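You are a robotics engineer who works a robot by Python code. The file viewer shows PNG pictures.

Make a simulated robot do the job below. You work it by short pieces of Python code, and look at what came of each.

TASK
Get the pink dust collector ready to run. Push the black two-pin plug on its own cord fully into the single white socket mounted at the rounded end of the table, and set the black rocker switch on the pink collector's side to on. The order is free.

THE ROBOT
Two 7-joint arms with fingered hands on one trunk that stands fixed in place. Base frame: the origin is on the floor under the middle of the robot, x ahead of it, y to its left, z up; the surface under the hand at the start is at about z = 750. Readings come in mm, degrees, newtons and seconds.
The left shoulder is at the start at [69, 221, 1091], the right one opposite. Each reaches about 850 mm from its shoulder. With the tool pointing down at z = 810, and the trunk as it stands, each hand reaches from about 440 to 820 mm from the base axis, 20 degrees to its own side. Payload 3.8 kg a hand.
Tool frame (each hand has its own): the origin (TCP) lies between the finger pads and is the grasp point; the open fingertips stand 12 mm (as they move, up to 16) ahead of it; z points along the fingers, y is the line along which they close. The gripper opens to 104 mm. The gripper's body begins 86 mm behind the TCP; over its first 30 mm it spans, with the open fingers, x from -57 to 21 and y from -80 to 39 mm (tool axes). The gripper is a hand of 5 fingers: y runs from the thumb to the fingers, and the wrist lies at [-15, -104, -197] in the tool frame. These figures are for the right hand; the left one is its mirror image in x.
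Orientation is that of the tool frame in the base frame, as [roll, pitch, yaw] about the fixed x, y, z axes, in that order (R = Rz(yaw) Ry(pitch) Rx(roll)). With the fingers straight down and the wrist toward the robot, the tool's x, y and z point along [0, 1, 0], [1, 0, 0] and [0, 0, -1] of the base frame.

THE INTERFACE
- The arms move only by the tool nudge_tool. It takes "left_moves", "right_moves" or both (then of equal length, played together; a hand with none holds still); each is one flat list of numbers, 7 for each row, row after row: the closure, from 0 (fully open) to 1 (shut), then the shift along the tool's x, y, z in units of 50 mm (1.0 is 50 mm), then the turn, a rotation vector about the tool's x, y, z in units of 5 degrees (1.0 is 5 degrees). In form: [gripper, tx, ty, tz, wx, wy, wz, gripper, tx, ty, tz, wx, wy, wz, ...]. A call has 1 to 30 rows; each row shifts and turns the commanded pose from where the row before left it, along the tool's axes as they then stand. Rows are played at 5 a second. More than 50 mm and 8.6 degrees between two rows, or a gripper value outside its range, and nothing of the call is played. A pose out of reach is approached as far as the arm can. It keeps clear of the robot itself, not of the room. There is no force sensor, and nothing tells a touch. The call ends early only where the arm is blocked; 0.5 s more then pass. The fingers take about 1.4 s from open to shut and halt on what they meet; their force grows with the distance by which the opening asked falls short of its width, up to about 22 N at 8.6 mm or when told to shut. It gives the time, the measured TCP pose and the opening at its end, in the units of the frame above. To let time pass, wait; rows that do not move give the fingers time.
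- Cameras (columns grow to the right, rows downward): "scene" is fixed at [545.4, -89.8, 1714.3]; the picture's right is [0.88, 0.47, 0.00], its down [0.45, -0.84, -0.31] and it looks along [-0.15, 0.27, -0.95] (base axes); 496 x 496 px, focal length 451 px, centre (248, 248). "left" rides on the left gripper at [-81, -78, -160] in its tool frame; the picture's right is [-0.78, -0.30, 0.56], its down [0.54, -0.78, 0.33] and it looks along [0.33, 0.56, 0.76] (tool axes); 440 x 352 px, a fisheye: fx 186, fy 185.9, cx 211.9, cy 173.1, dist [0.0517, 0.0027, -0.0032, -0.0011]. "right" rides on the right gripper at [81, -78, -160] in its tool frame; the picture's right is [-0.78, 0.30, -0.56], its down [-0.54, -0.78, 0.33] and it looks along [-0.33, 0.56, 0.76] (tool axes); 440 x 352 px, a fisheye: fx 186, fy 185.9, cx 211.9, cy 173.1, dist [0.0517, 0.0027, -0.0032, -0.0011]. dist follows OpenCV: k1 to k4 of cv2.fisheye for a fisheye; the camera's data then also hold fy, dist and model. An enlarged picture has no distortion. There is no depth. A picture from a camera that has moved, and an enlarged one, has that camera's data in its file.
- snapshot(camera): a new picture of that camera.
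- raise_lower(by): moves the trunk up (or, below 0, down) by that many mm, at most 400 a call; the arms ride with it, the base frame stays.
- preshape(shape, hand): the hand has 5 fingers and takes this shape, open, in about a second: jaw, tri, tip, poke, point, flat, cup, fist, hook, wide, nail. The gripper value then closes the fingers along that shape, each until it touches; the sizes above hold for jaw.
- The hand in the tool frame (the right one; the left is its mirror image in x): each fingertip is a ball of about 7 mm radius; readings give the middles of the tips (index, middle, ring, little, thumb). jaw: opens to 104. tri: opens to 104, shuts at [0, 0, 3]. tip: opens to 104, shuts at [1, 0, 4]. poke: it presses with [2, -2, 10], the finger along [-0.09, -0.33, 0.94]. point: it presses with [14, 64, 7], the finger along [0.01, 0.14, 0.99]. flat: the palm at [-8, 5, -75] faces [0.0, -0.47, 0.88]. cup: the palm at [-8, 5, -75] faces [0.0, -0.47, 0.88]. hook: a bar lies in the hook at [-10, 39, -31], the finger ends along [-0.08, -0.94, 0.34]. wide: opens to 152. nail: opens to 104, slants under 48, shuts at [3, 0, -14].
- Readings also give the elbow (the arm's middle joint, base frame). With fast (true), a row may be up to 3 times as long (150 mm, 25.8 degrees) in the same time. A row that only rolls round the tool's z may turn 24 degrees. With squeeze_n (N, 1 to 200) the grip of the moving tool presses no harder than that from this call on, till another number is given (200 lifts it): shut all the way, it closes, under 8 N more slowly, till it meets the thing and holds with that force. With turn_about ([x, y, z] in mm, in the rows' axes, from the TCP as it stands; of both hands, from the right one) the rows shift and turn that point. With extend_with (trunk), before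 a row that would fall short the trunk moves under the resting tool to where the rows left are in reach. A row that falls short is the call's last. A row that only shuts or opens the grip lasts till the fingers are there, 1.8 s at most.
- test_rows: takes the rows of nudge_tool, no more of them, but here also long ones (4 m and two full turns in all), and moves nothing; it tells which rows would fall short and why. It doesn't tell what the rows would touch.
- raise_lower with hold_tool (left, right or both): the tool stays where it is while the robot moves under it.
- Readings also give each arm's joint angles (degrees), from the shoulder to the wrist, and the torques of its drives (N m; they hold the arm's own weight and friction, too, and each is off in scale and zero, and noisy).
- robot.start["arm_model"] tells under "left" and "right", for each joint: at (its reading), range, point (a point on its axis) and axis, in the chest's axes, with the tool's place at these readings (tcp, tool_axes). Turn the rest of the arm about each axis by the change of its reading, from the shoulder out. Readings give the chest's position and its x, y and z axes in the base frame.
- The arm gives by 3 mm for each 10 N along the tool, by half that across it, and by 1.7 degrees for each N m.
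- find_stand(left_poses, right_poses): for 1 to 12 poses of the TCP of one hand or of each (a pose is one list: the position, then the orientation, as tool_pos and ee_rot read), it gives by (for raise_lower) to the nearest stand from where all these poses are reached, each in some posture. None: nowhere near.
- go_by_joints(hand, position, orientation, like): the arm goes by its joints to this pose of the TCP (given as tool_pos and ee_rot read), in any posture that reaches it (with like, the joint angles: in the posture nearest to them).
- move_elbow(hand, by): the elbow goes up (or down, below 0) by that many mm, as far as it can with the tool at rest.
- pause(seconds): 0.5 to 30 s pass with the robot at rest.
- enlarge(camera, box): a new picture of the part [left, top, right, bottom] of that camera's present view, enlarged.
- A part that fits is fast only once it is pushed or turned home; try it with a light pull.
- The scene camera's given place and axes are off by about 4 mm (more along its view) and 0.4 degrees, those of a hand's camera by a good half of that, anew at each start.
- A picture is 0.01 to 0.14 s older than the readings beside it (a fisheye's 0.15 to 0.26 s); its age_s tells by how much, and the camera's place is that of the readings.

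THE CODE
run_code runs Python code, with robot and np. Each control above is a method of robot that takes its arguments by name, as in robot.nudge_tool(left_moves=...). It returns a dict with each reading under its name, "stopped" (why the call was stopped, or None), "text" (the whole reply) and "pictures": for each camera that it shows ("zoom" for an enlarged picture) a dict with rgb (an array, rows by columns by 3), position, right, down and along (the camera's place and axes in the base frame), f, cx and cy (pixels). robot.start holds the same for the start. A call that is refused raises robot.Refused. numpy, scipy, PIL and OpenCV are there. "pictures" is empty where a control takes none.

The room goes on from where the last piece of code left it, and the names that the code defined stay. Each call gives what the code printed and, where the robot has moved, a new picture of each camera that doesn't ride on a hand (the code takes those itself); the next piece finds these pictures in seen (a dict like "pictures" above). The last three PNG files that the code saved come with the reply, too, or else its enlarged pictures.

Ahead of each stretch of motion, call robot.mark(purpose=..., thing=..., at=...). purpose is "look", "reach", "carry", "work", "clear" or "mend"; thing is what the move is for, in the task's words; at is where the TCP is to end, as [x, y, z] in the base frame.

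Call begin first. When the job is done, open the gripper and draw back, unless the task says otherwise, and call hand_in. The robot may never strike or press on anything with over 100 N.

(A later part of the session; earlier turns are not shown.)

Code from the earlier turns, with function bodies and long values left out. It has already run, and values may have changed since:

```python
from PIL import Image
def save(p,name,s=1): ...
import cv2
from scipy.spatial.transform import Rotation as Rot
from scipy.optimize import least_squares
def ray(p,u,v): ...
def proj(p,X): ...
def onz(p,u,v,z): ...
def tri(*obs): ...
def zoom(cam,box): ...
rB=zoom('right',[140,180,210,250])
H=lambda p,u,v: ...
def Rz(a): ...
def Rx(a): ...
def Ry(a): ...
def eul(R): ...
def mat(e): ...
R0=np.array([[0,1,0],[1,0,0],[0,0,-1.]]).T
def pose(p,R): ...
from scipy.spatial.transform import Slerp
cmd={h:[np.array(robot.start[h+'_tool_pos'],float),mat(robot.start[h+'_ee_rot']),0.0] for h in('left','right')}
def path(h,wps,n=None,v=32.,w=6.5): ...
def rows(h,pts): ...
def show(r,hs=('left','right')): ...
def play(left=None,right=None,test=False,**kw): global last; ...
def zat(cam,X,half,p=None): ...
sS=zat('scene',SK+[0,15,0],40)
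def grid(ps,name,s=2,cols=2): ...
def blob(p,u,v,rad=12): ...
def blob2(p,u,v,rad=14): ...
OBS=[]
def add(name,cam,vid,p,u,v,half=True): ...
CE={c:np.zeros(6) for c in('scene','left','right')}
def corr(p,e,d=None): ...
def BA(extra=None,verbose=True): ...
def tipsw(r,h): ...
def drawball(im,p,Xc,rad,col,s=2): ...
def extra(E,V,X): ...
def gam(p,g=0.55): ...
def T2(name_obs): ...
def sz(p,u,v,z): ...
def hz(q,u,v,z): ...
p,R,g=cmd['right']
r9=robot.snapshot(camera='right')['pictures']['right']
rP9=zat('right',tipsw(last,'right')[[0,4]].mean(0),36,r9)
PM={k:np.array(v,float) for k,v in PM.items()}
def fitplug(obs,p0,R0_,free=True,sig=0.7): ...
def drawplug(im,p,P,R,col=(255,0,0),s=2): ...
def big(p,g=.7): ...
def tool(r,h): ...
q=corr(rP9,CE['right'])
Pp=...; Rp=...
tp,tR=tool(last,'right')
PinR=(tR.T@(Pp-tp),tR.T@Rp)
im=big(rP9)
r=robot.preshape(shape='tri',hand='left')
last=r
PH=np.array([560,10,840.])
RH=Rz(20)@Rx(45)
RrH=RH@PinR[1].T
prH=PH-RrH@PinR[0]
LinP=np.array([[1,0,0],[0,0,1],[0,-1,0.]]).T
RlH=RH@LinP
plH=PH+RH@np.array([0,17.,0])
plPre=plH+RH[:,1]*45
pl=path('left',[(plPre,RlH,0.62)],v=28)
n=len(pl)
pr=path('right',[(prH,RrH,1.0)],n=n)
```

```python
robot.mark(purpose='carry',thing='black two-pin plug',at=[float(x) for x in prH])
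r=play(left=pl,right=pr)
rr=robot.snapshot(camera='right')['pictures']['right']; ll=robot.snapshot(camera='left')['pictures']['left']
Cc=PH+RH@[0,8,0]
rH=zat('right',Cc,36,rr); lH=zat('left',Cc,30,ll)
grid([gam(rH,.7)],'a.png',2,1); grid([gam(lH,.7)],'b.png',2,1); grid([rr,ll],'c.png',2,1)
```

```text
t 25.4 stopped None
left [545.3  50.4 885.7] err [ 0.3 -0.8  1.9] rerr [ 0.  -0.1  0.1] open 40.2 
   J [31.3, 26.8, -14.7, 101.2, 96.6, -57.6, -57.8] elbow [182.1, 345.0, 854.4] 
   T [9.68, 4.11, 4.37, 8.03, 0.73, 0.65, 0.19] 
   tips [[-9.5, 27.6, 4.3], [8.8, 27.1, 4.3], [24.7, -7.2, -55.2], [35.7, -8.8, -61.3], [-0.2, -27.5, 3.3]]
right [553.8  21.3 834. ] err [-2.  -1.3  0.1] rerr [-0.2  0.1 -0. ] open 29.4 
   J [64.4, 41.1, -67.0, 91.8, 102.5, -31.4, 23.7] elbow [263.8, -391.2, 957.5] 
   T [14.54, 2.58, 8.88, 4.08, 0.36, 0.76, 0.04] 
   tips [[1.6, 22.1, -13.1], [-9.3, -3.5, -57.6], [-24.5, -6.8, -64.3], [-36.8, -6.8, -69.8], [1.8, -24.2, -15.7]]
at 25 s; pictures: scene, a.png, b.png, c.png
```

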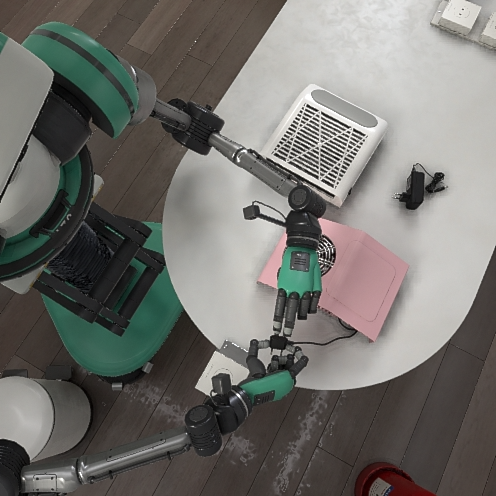

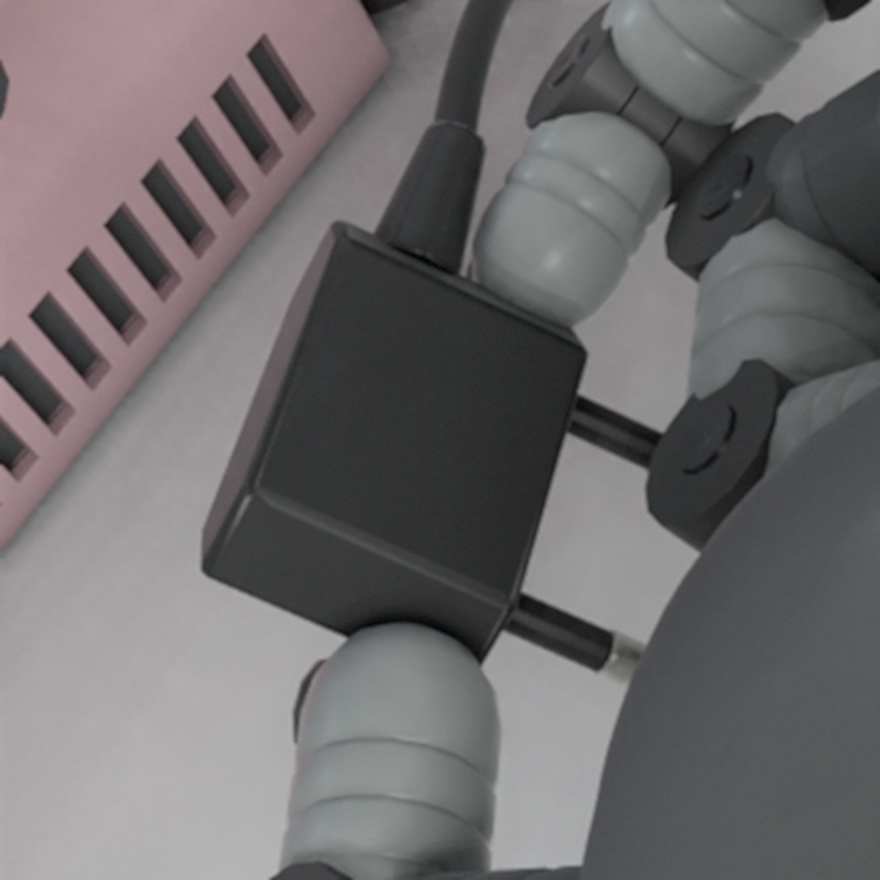

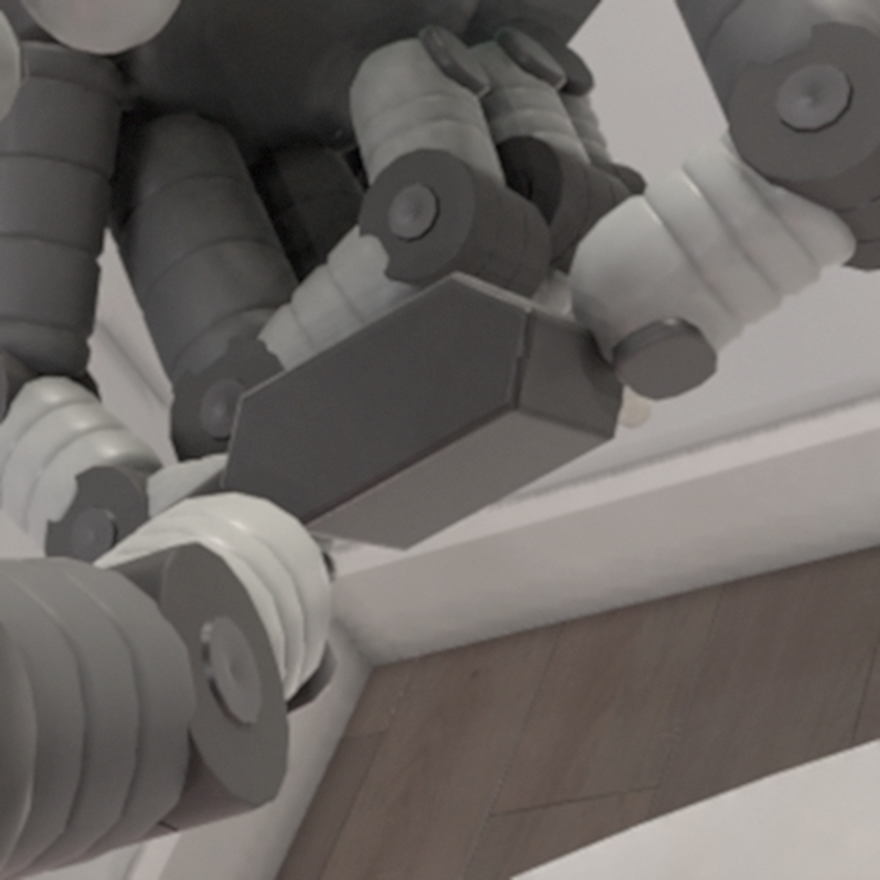

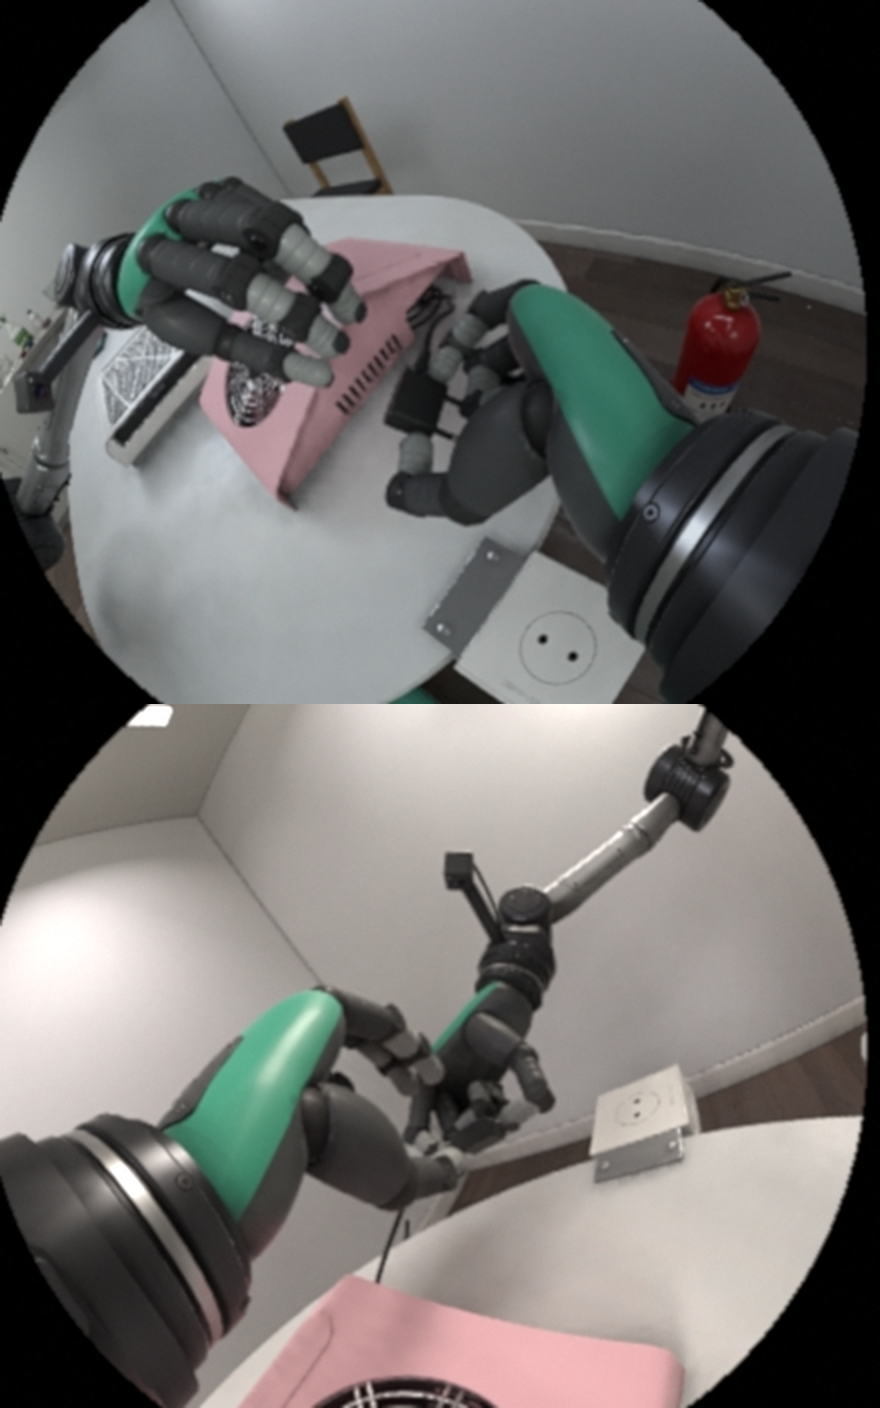

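```python
SK=np.array([490.6,-91.6,752.])
rS2=zat('right',SK+[0,22,0],50,rr); lS2=zat('left',SK+[0,22,0],34,ll); rW2=zat('right',[630,135,785],56,rr)
sH=zat('scene',Cc,36)
save(rS2,'a.png',2); save(lS2,'b.png',2); grid([gam(rW2,.7)],'c.png',2,1)
```

```text
at 25 s; pictures: a.png, b.png, c.png
```

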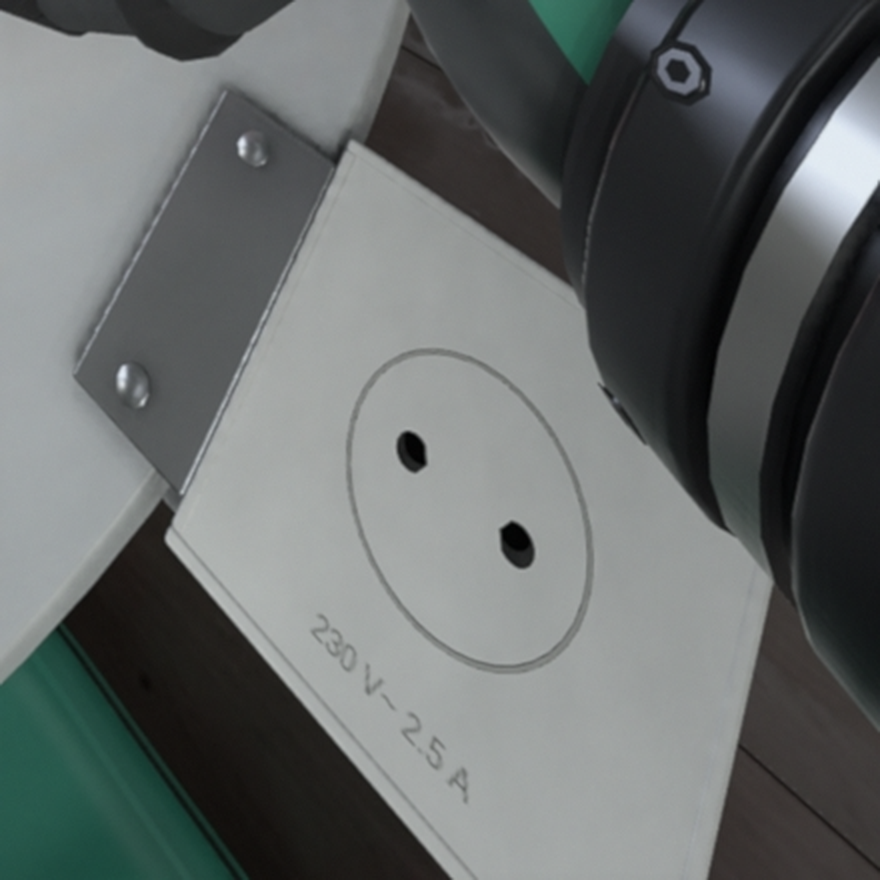

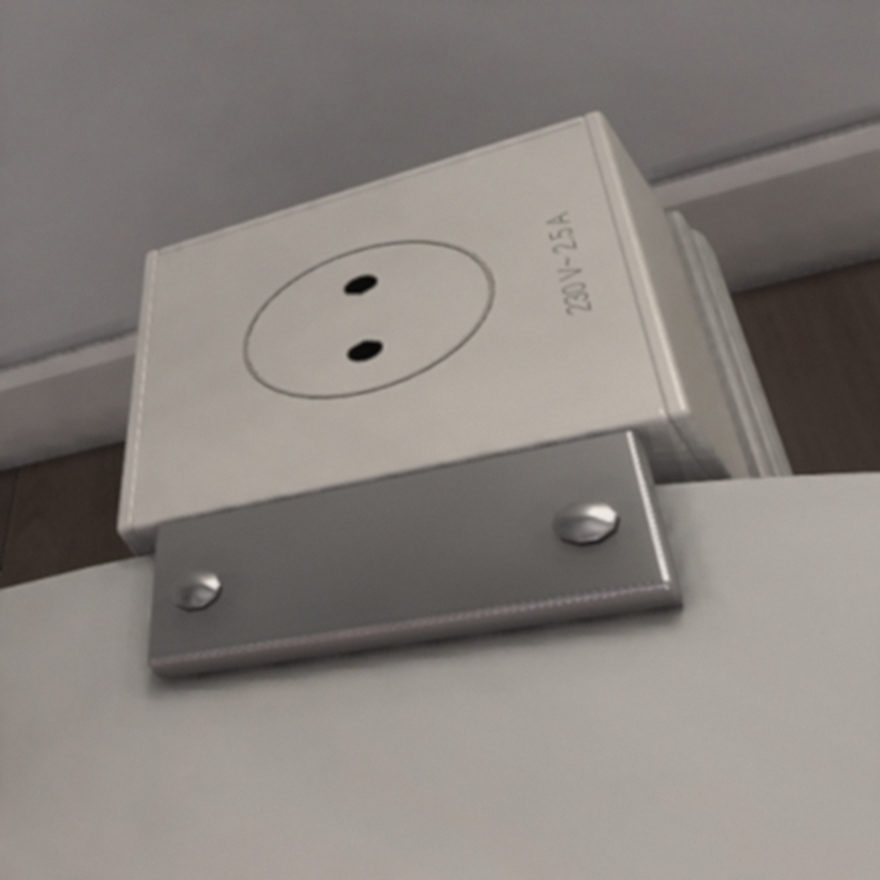

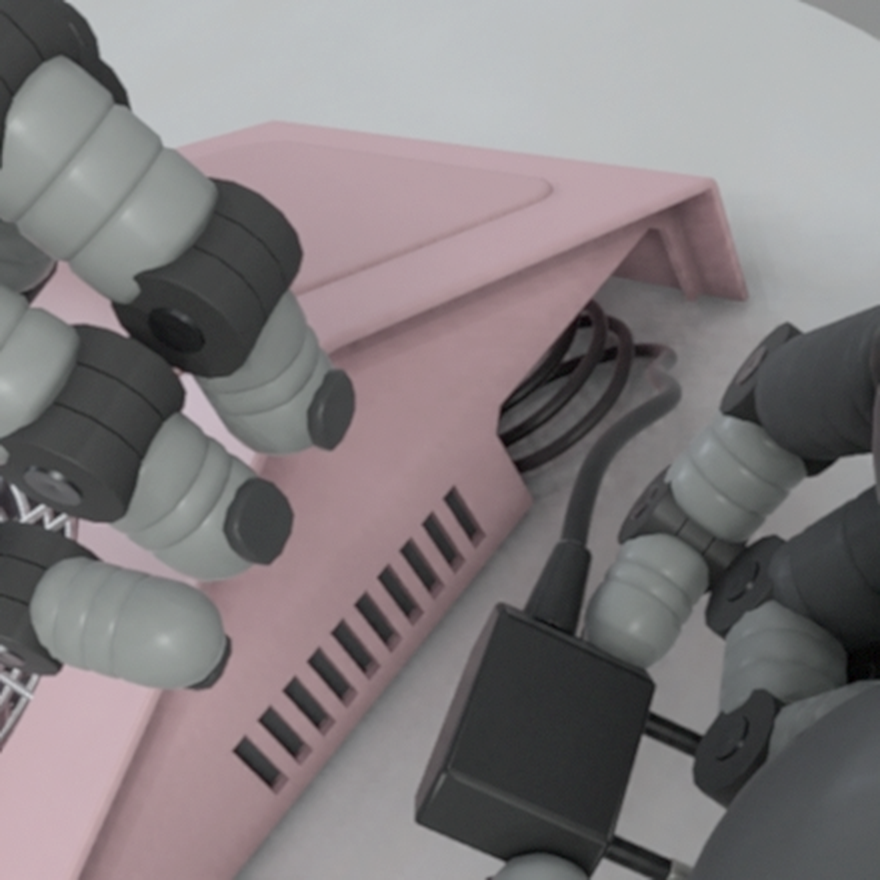

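```python
for nm,a,b in [('h1',(412,451),(365,350)),('h2',(517,545),(361,284)),('sc1',(252,149),(198,591)),('sc2',(132,386),(587,523)),('pc1',(226,89),(150,661)),('pc2',(74,374),(674,588))]:
    if nm[0]=='h':
        add(nm,'right','r10',rS2,*blob2(rS2,a[0]/2,a[1]/2,18),half=False); add(nm,'left','l10',lS2,*blob2(lS2,b[0]/2,b[1]/2,13),half=False)
    else:
        add(nm,'right','r10',rS2,*a); add(nm,'left','l10',lS2,*b)
# socket face corners
add('q1','scene','s',sS,771,477); add('q1','right','r10',rS2,353,141); add('q1','left','l10',lS2,119,529); add('q1','right','r0',rB,470,181)
add('q2','scene','s',sS,342,236); add('q2','right','r10',rS2,166,538); add('q2','left','l10',lS2,688,411); add('q2','right','r0',rB,295,545)
add('q3','scene','s',sS,89,690); add('q3','left','l10',lS2,598,112); add('q3','right','r0',rB,646,720)
add('q4','scene','s',sS,532,944); add('q4','left','l10',lS2,149,252); add('q4','right','r0',rB,779,362)
import inspect
VS=[.7,.7,.7,.1,.1,.1]
def BA(extra=None,verbose=True,pn=None):
    names=sorted({o[0] for o in OBS}); vids=sorted({o[2] for o in OBS if o[1]!='scene'}); cams=['scene','left','right']
    X0=[tri(*[(o[3],o[4],o[5]) for o in OBS if o[0]==n])[0] for n in names]
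    x0=np.concatenate([np.zeros(18),np.zeros(6*len(vids)),np.ravel(X0)])
    def un(x):
        return {c:x[6*i:6*i+6] for i,c in enumerate(cams)},{v:x[18+6*i:24+6*i] for i,v in enumerate(vids)},dict(zip(names,x[18+6*len(vids):].reshape(-1,3)))
    def f(x):
        E,V,X=un(x); r=[]; cache={}
        for n,c,v,p,u,w in OBS:
            k=id(p)
            if k not in cache: cache[k]=corr(p,E[c],V.get(v))
            r+=list((proj(cache[k],X[n])-[u,w])/(0.5 if n in('h1','h2') else 1.2))
        r+=list(E['scene']/[3,3,5,.3,.3,.3])
        for c in('left','right'): r+=list(E[c]/[1.6,1.6,2.5,.17,.17,.17])
        for v in vids: r+=list(V[v]/VS)
        r+=[(X['pc1'][2]-X['pc2'][2])/.2,(np.linalg.norm(X['h1']-X['h2'])-19)/.1]
        if extra: r+=extra(E,V,X)
        return np.array(r)
    s=least_squares(f,x0,loss='soft_l1',max_nfev=25); E,V,X=un(s.x)
    cov=np.linalg.inv(s.jac.T@s.jac); sd=un(np.sqrt(np.diag(cov)))
    if verbose:
        print('cost',s.cost,len(s.fun))
        with np.printoptions(precision=2):
            for c in cams: print(c,E[c],'+-',sd[0][c])
            for v in vids: print(v,V[v])
        for n in (pn or names): print(n,X[n],'+-',sd[2][n])
        print('big',[(o[0],o[2],np.round(s.fun[2*i:2*i+2],1)) for i,o in enumerate(OBS) if np.abs(s.fun[2*i:2*i+2]).max()>1.8])
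    CE.update(E); return E,V,X
E,V,X=BA(extra,pn=['h1','h2','q1','q2','q3','q4','pc1','pc2','fl','fr'])
qr=corr(rH,E['right'],V['r10']); ql=corr(lH,E['left'],V['l10'])
Pp,Rp=fitplug([(qr,dict(rl=(202,570),tfl=(513,605),trl=(259,490),tfr=(586,353),trr=(345,234),rr=(336,221),j1=(604,653))),
               (ql,dict(trl=(453,272),rl=(530,311),brl=(517,407),trr=(241,397),bfl=(613,436),bfr=(404,549)))],PH,RH,sig=0.5)
print(Pp,eul(Rp))
tp,tR=tool(last,'left'); print('left TCP in plug frame',Rp.T@(tp-Pp),'rot',np.degrees(Rot.from_matrix(LinP.T@Rp.T@tR).as_rotvec()))
for T in tipsw(last,'left')[[0,1,4]]: print('tip in plug',Rp.T@(T-Pp))
im=big(lH); drawplug(im,ql,Pp,Rp)
for T in tipsw(last,'left')[[0,1,4]]: drawball(im,ql,T,7,(0,255,0))
Image.fromarray(im).save('a.png')
qr2=corr(rW2,E['right'],V['r10']); im=big(rW2); drawplug(im,qr2,Pp,Rp)
for T in tipsw(last,'left')[[0,1,4]]: drawball(im,qr2,T,7,(0,255,0))
Image.fromarray(im).save('b.png')
qs=corr(sH,E['scene']); im=big(sH); drawplug(im,qs,Pp,Rp)
for T in tipsw(last,'left')[[0,1,4]]: drawball(im,qs,T,7,(0,255,0))
Image.fromarray(im).save('c.png')
```

```text
cost 22.037101342225217 221
scene [ 0.4   0.16 -3.8  -0.1   0.06 -0.24] +- [2.62 2.61 2.97 0.16 0.16 0.16]
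left [-0.03 -0.53 -0.31  0.03  0.12 -0.07] +- [1.13 1.15 1.27 0.15 0.15 0.14]
right [ 0.65 -0.31 -0.46 -0.17 -0.04 -0.04] +- [0.74 0.87 1.15 0.16 0.14 0.13]
l0 [-0.01 -0.06 -0.19  0.03  0.03 -0.  ]
l10 [ 0.01 -0.04  0.17 -0.01  0.01 -0.02]
r0 [-0.56  0.09  0.16 -0.03 -0.06  0.07]
r1 [-0.47  0.25 -1.64 -0.09 -0.01 -0.03]
r10 [ 0.31 -0.21  0.57  0.04  0.01 -0.02]
r2 [ 0.87 -0.09  0.07  0.01  0.03 -0.02]
h1 [490.2 -81.4 754.1] +- [0.8 1.  1.2]
h2 [ 490.2 -100.4  754.2] +- [0.8 1.  1.2]
q1 [531.5 -49.6 754.3] +- [0.8 0.9 1.2]
q2 [448.9 -49.5 754.2] +- [0.8 0.9 1.2]
q3 [ 449.  -132.8  753.6] +- [0.9 1.2 1.3]
q4 [ 531.7 -132.8  754. ] +- [0.9 1.1 1.4]
pc1 [524.5 -18.5 753.6] +- [0.8 0.9 1.2]
pc2 [455.9 -18.3 753.5] +- [0.8 0.9 1.2]
fl [586.  105.2 756.9] +- [0.9 0.8 1.4]
fr [618.9 100.  757.3] +- [0.9 0.8 1.4]
big [('fr', 'r2', array([ 0.1, -2.5]))]
fit cost 9.7 32 max 3.6 sd [0.4 0.5 0.5] [0.4 0.4 0.2] shifts [ 0.   0.2  0.1 -0.  -0.2 -0.1]
[558.5   8.7 838.1] [42.6  0.4 20.1]
left TCP in plug frame [ 1.6 64.4  5.4] rot [2.4 0.3 0.4]
tip in plug [-8.1 58.9 32.8]
tip in plug [10.2 59.  32.4]
tip in plug [  1.6  62.2 -22.2]
at 25 s; pictures: a.png, b.png, c.png
```

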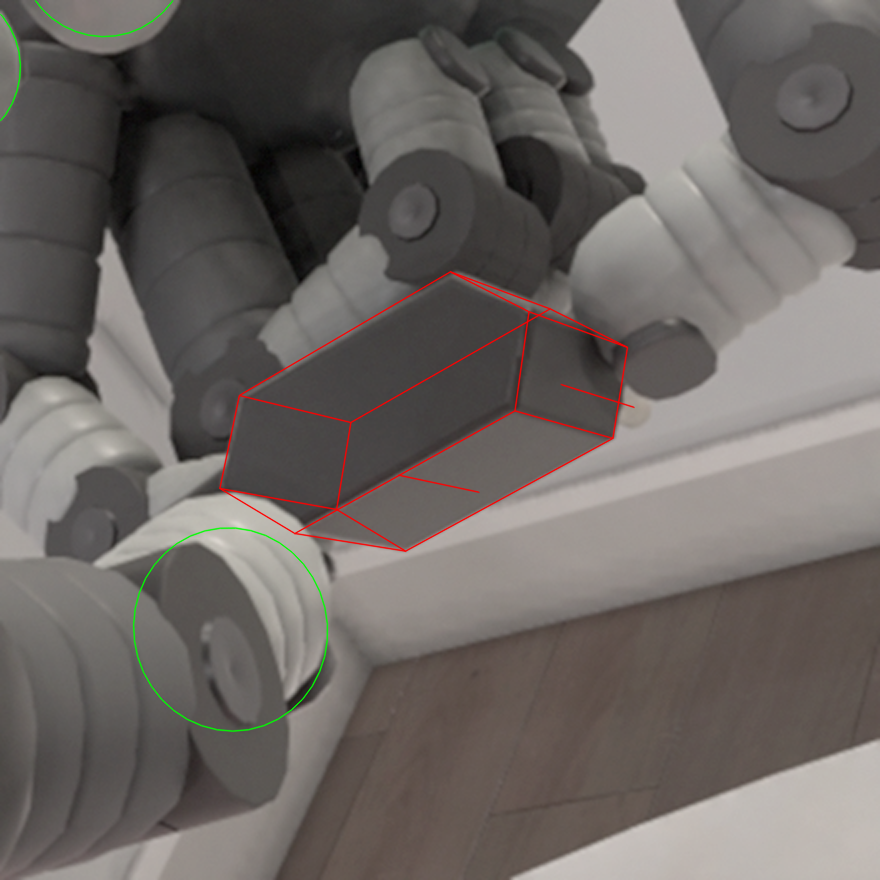

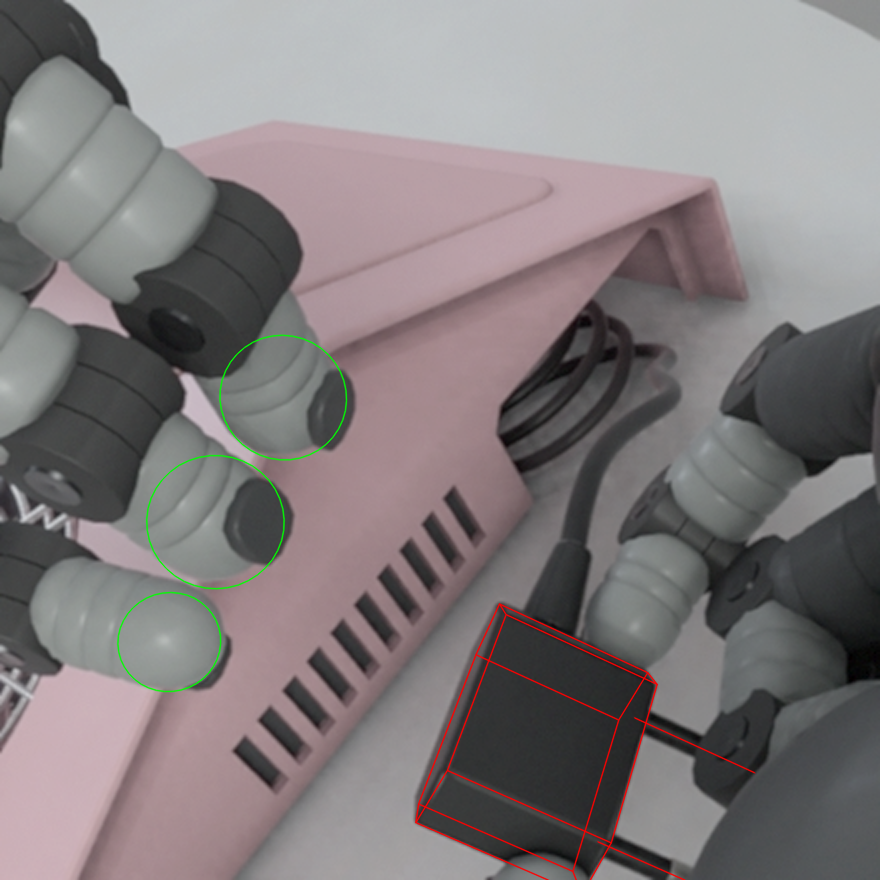

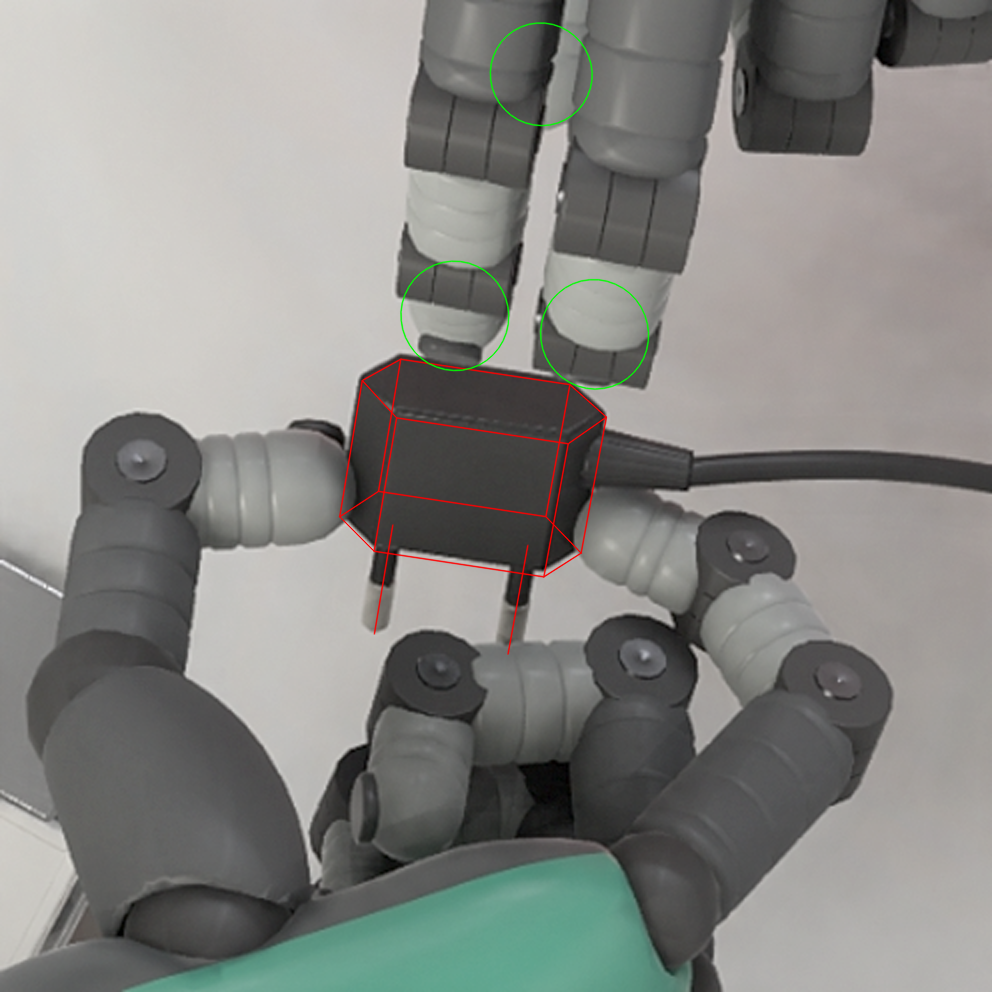

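```python
off=tp-cmd['left'][0]
RlH=Rp@LinP; plH=Pp+Rp@np.array([0.2,16.8,0])
robot.mark(purpose='reach',thing='black two-pin plug',at=[float(x) for x in plH])
mid=plH+Rp[:,1]*18
r=play(left=path('left',[(mid-off*0.7,RlH,0.66),(plH-off*0.7,RlH,0.72)],n=7))
for T in tipsw(last,'left')[[0,1,4]]: print('tip in plug',Rp.T@(T-Pp))
rH2=zat('right',Cc,40); lH2=zat('left',Cc,36); sH2=zat('scene',Cc,36)
grid([gam(rH2,.7)],'a.png',2,1); grid([gam(lH2,.7)],'b.png',2,1); grid([gam(sH2,.7)],'c.png',2,1)
```

```text
t 27.3 stopped None
left [553.6  19.4 848.9] err [-0.7 -1.6  0.7] rerr [ 0.1 -0.1  0.1] open 28.9 
   J [30.5, 21.1, -17.1, 95.1, 96.8, -55.3, -65.3] elbow [182.1, 317.8, 836.3] 
   T [9.97, 2.64, 4.2, 8.52, 0.79, 0.43, 0.19] 
   tips [[-9.3, 21.9, 3.8], [9.1, 22.2, 3.9], [24.7, -7.2, -55.2], [35.7, -8.8, -61.3], [0.6, -20.5, 2.5]]
tip in plug [-10.3  12.1  21.9]
tip in plug [ 8.1 12.  22.2]
tip in plug [ -0.4  13.4 -20.5]
at 27 s; pictures: scene, a.png, b.png, c.png
```

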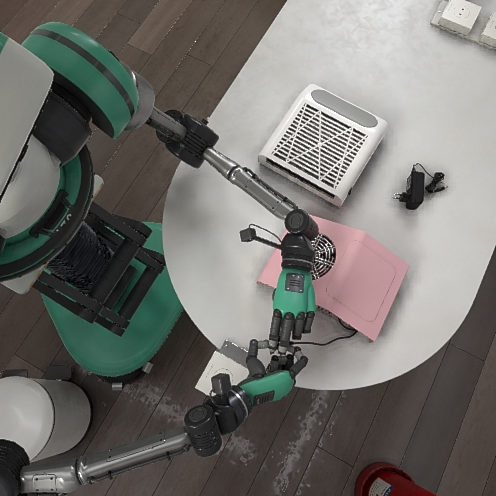

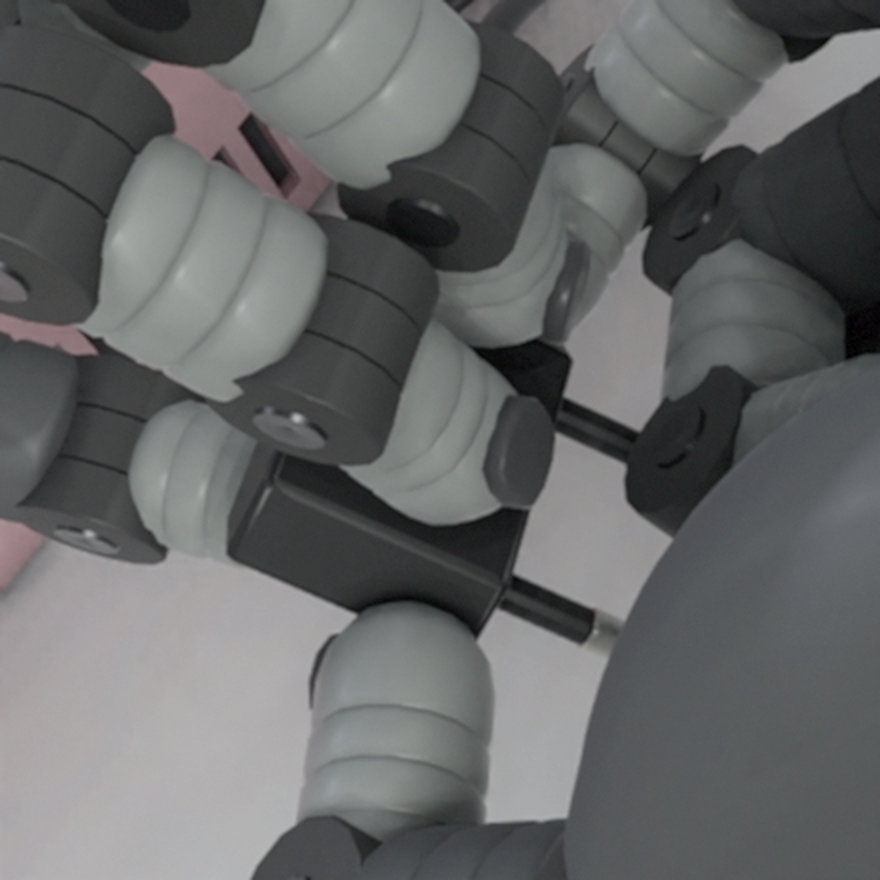

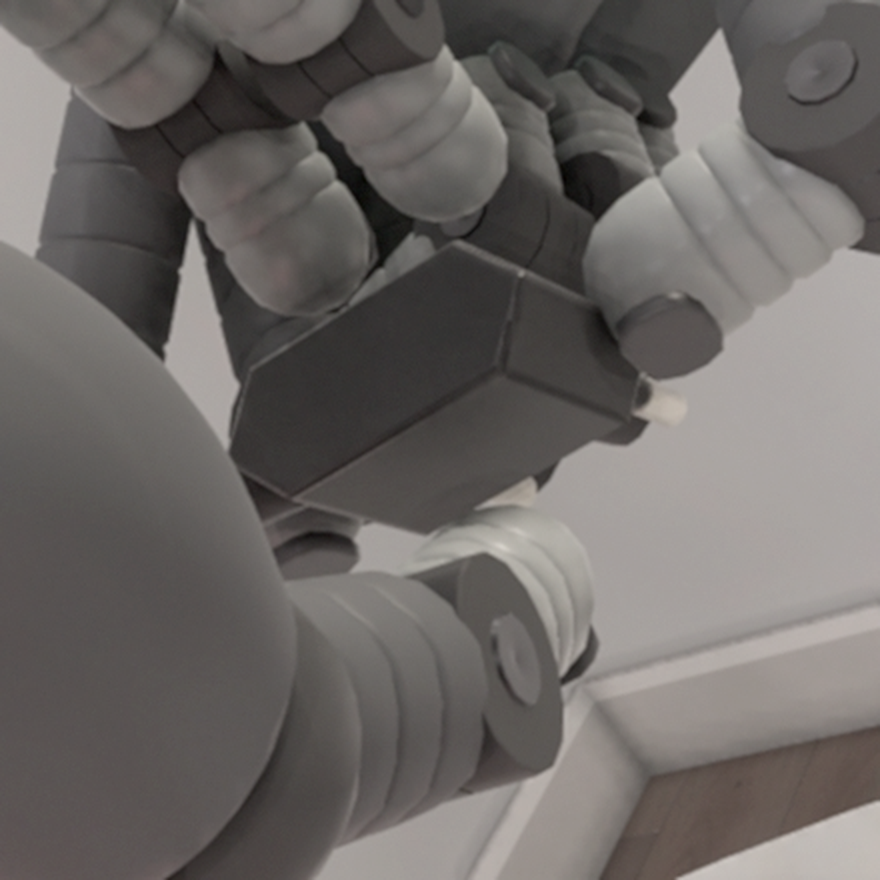

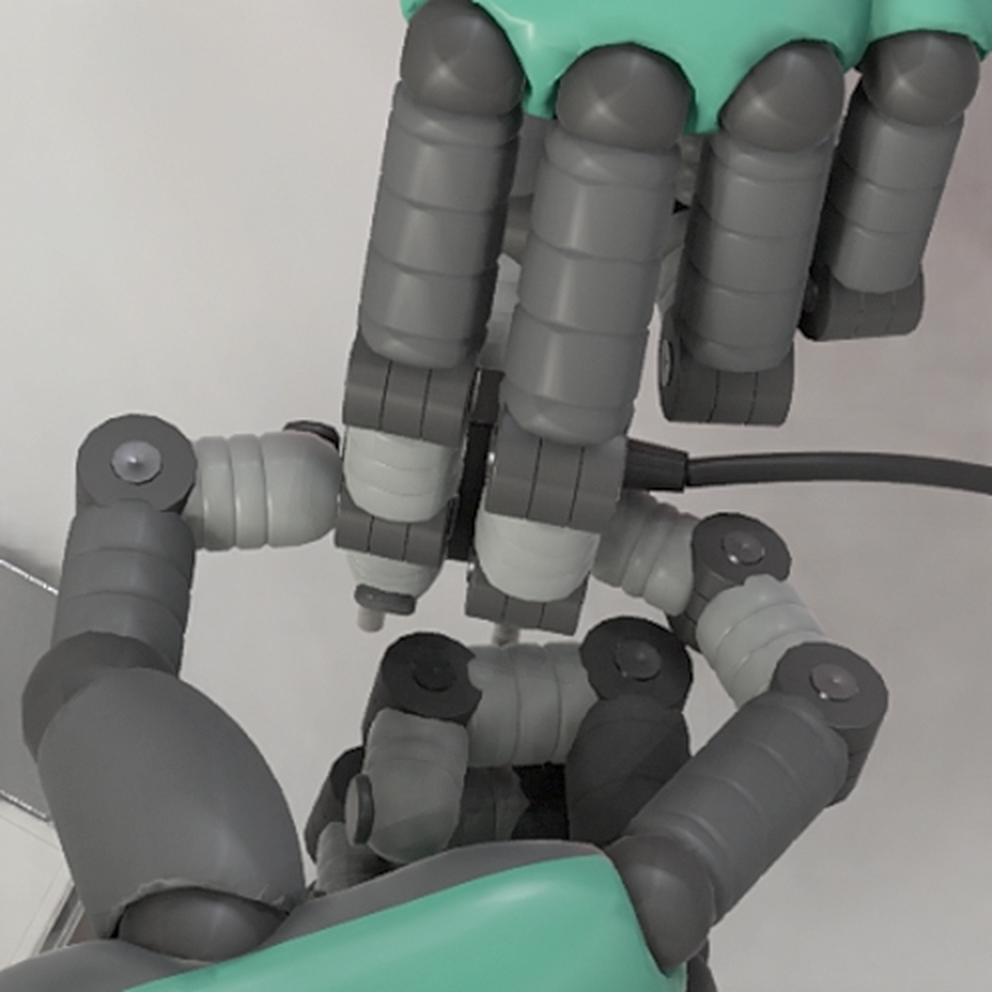

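```python
ql=corr(lH2,CE['left'])
P2,R2=fitplug([(ql,dict(trl=(456,240),rl=(521,272),brl=(503,369),trr=(250,368),bfl=(630,420),bfr=(431,534),brr=(295,498),rr=(230,455)))],Pp,Rp,sig=0.1)
tips=np.array([R2.T@(T-P2) for T in tipsw(last,'left')[[0,1,4]]]); print(tips, np.degrees(Rot.from_matrix(Rp.T@R2).as_rotvec()))
dc=-(tips[0,0]+tips[1,0])/2; ds=13-tips[:,1].mean()
print(dc,ds)
p,R,g=cmd['left']
p=p+Rp@np.array([np.clip(dc,-1.5,1.5),np.clip(ds,-1,1),0])
r=play(left=[(p,R,0.8),(p,R,1.0)],squeeze_n=200)
show(r,['right'])
rH3=zat('right',Cc,40); lH3=zat('left',Cc,36)
grid([gam(rH3,.7)],'a.png',2,1); grid([gam(lH3,.7)],'b.png',2,1)
```

```text
fit cost 4.1 19 max 2.2 sd [0.9 0.8 0.4] [0.5 0.4 0.5] shifts [-0. -0.  0.]
[[-10.   13.4  18.6]
 [  8.4  13.4  19.1]
 [  0.3  14.2 -23.7]] [ 0.6  0.5 -0.2]
0.8079071191911362 -0.652263585214504
t 30.0 stopped None
left [554.4  20.2 849.6] err [-0.8 -0.6  1.8] rerr [ 0.2 -0.2  0.1] open 8.7 
   J [30.7, 21.0, -17.1, 94.9, 96.7, -55.4, -65.4] elbow [184.1, 318.9, 840.8] 
   T [10.04, 1.58, 3.17, 9.43, 1.17, 0.11, 0.26] 
   tips [[-8.3, 9.5, 3.6], [7.0, 10.7, 3.9], [25.1, -5.9, -64.4], [36.9, -6.4, -69.7], [0.2, -11.9, 2.1]]
t 30.0 stopped None
right [553.8  20.9 833.9] err [-2.  -1.7  0. ] rerr [-0.2  0.1 -0. ] open 28.4 
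   J [64.4, 41.1, -66.9, 91.8, 102.4, -31.4, 23.7] elbow [261.9, -393.7, 957.1] 
   T [14.47, 2.53, 8.81, 3.36, 0.28, 0.98, -0.1] 
   tips [[2.2, 20.5, -13.5], [-9.3, -3.5, -57.6], [-24.5, -6.8, -64.3], [-36.8, -6.8, -69.8], [3.7, -24.2, -14.9]]
at 30 s; pictures: scene, a.png, b.png
```

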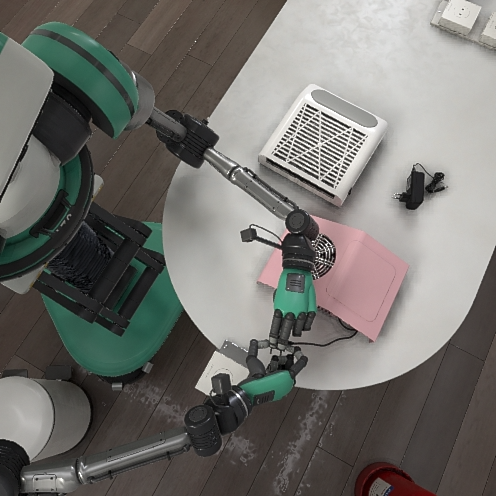

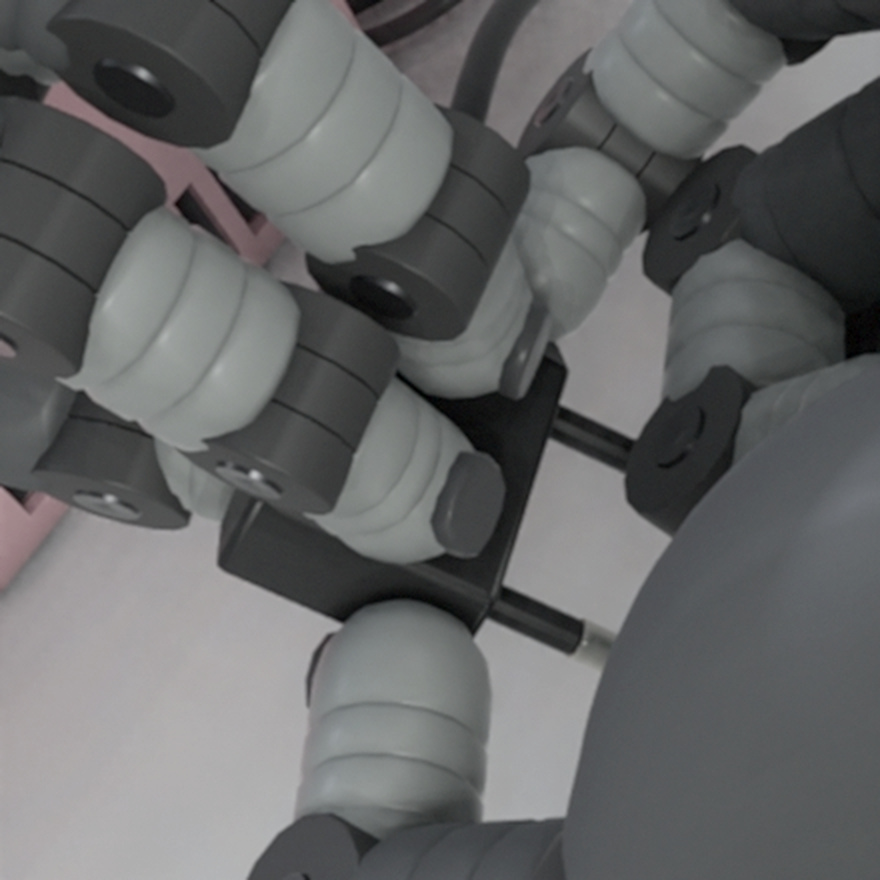

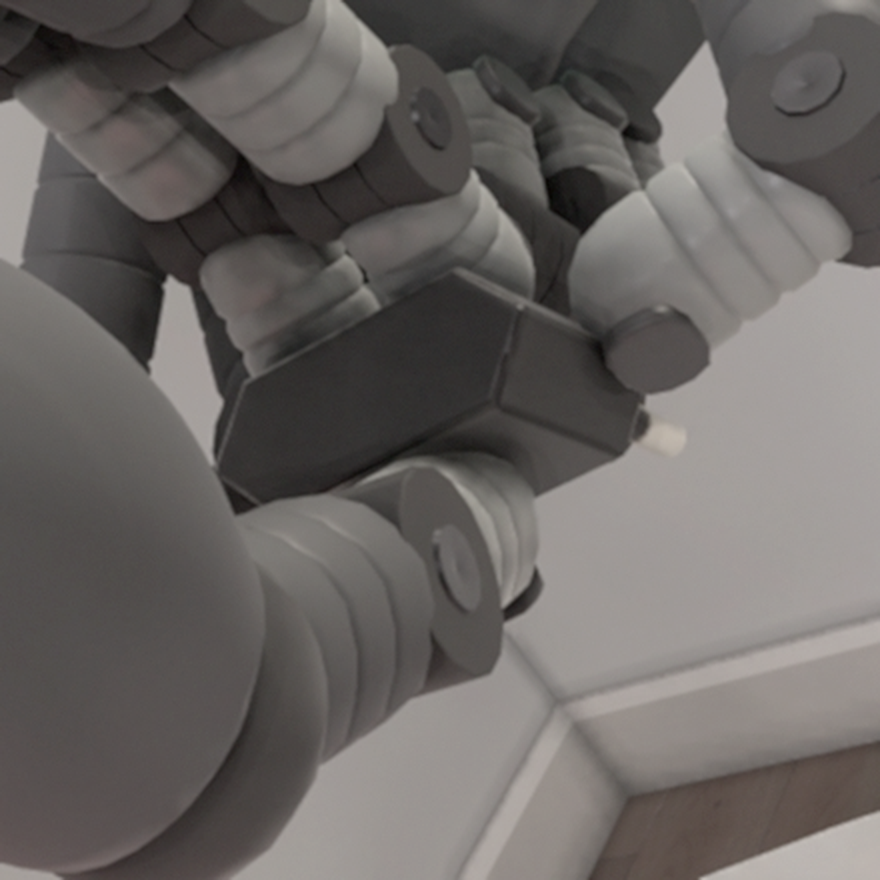

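```python
p,R,g=cmd['right']
rel=[(p,R,0.54),(p,R,0.54)]
save_cmd=list(cmd['right']); cmd['right']=[p,R,0.54]
Rv=Rx(14)@R
pr2=path('right',[(p+[6,-50,4],R,0.54),(p+[2,-150,-5],Rx(8)@R,0.54),(np.array([548,-205,790.]),Rv,0.54)],n=13)
cmd['right']=save_cmd
pr_all=rel+pr2
SKc=(X['h1']+X['h2'])/2; print(SKc)
plAb=SKc+[0,0,19+17+18]
pl2=path('left',[(plAb+[10,18,16],Slerp([0,1],Rot.from_matrix([cmd['left'][1],R0]))(0.85).as_matrix(),1.0),(plAb,R0,1.0)],w=5.8); print(len(pl2))
pl_all=[tuple(cmd['left'])]*7+pl2
pr_all=pr_all+[pr_all[-1]]*(len(pl_all)-len(pr_all)); print(len(pl_all))
play(left=pl_all,right=pr_all,test=True)
# nearest approach of key points
KL=np.array([[0,0,0],[0,0,35],[-81,-78,-160],[-24,0,-60],[58,20,-60],[0,55,-45],[0,-60,-70],[15,-104,-197]],float)
KR=np.array([[0,30,-14],[0,-30,-14],[0,55,-30],[0,-55,-30],[81,-78,-160],[24,0,-80],[-58,20,-60],[-15,-104,-197]],float)
print([int(np.min(np.linalg.norm((a[0]+KL@a[1].T)[:,None]-(b[0]+KR@b[1].T)[None],axis=2))) for a,b in zip(pl_all,pr_all)])
print([int((b[0]+KR@b[1].T)[:,2].min()) for b in pr_all]); print([int(b[0][1]) for b in pr_all])
print([int((a[0]+KL@a[1].T)[:,2].min()) for a in pl_all])
```

```text
[490.2 -90.9 754.1]
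20
27
every row is in reach
left fingertips at the last pose, as now bent (base frame): [[500.0, -100.0, 805.0], [501.0, -84.0, 805.0], [484.0, -66.0, 874.0], [483.0, -54.0, 879.0], [478.0, -91.0, 807.0]]
right fingertips at the last pose, as now bent (base frame): [[569.0, -210.0, 799.0], [560.0, -261.0, 801.0], [562.0, -273.0, 788.0], [565.0, -281.0, 778.0], [527.0, -226.0, 797.0]]
[31, 31, 33, 34, 37, 50, 68, 89, 109, 128, 146, 162, 175, 180, 179, 175, 170, 166, 163, 159, 156, 153, 149, 143, 138, 135, 134]
[817, 817, 817, 819, 820, 821, 818, 813, 807, 801, 792, 780, 767, 759, 756, 756, 756, 756, 756, 756, 756, 756, 756, 756, 756, 756, 756]
[22, 22, 18, 6, -12, -36, -60, -84, -108, -131, -152, -174, -191, -201, -205, -205, -205, -205, -205, -205, -205, -205, -205, -205, -205, -205, -205]
[824, 824, 824, 824, 824, 824, 824, 823, 823, 822, 821, 819, 817, 815, 812, 810, 807, 804, 801, 797, 794, 790, 786, 781, 776, 773, 773]
at 30 s; pictures: scene
```

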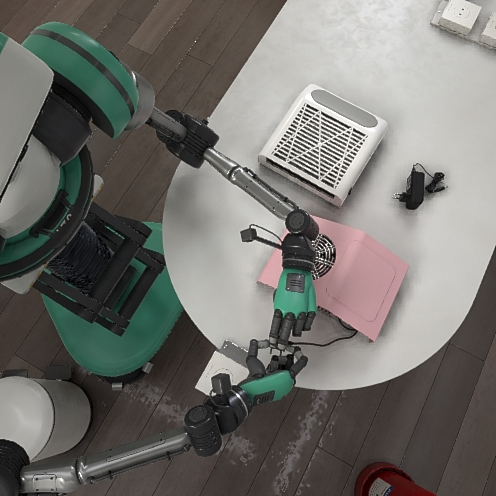

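```python
robot.mark(purpose='clear',thing='black two-pin plug',at=[548,-205,790])
r=play(right=rel[:1])
print(r['left_opening'])
assert r['right_opening']>42 and r['left_opening']>5
robot.mark(purpose='carry',thing='black two-pin plug',at=[float(x) for x in plAb])
r=play(left=pl_all[2:],right=pr_all[2:])
rr=robot.snapshot(camera='right')['pictures']['right']; ll=robot.snapshot(camera='left')['pictures']['left']
Cc=SKc+[0,0,27]
rI=zat('right',Cc,32,rr); lI=zat('left',Cc,36,ll)
grid([gam(rI,.7)],'a.png',2,1); grid([gam(lI,.7)],'b.png',2,1); grid([rr,ll],'c.png',2,1)
```

```text
t 31.5 stopped None
right [554.   21.1 833.8] err [-1.8 -1.5 -0.1] rerr [-0.2  0.1 -0. ] open 48.0 
   J [64.4, 41.0, -66.9, 91.7, 102.5, -31.4, 23.7] elbow [264.7, -391.5, 955.2] 
   T [14.63, 2.1, 8.35, 3.9, 0.38, 0.81, -0.05] 
   tips [[1.3, 30.6, -13.0], [-9.2, -4.0, -46.7], [-25.3, -6.5, -57.2], [-37.0, -6.9, -64.4], [0.8, -31.2, -14.3]]
8.8
t 36.8 stopped None
left [490.2 -92.3 808.4] err [ 0.  -1.4  0.3] rerr [-0.2 -0.1 -0.2] open 10.0 
   J [47.8, -1.1, -54.8, 100.8, -1.4, -100.9, 54.5] elbow [255.3, 191.4, 867.9] 
   T [9.91, -7.89, 3.98, 7.31, -0.61, 0.47, 0.13] 
   tips [[-8.3, 9.5, 3.6], [10.5, 10.2, 3.1], [25.5, -4.8, -66.2], [36.9, -6.4, -69.7], [-0.2, -12.7, 1.7]]
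right [ 546.6 -205.9  790.8] err [-1.4 -0.9  0.8] rerr [-0.2  0.1 -0.2] open 48.0 
   J [42.0, 50.5, -40.7, 69.5, 142.4, -60.2, -24.4] elbow [189.1, -433.4, 929.6] 
   T [12.54, 8.38, 7.09, 3.92, 0.99, -0.14, -0.02] 
   tips [[1.3, 30.6, -13.0], [-9.2, -4.0, -46.7], [-24.6, -8.2, -55.9], [-35.7, -7.1, -62.2], [0.8, -31.2, -14.3]]
at 37 s; pictures: scene, a.png, b.png, c.png
```

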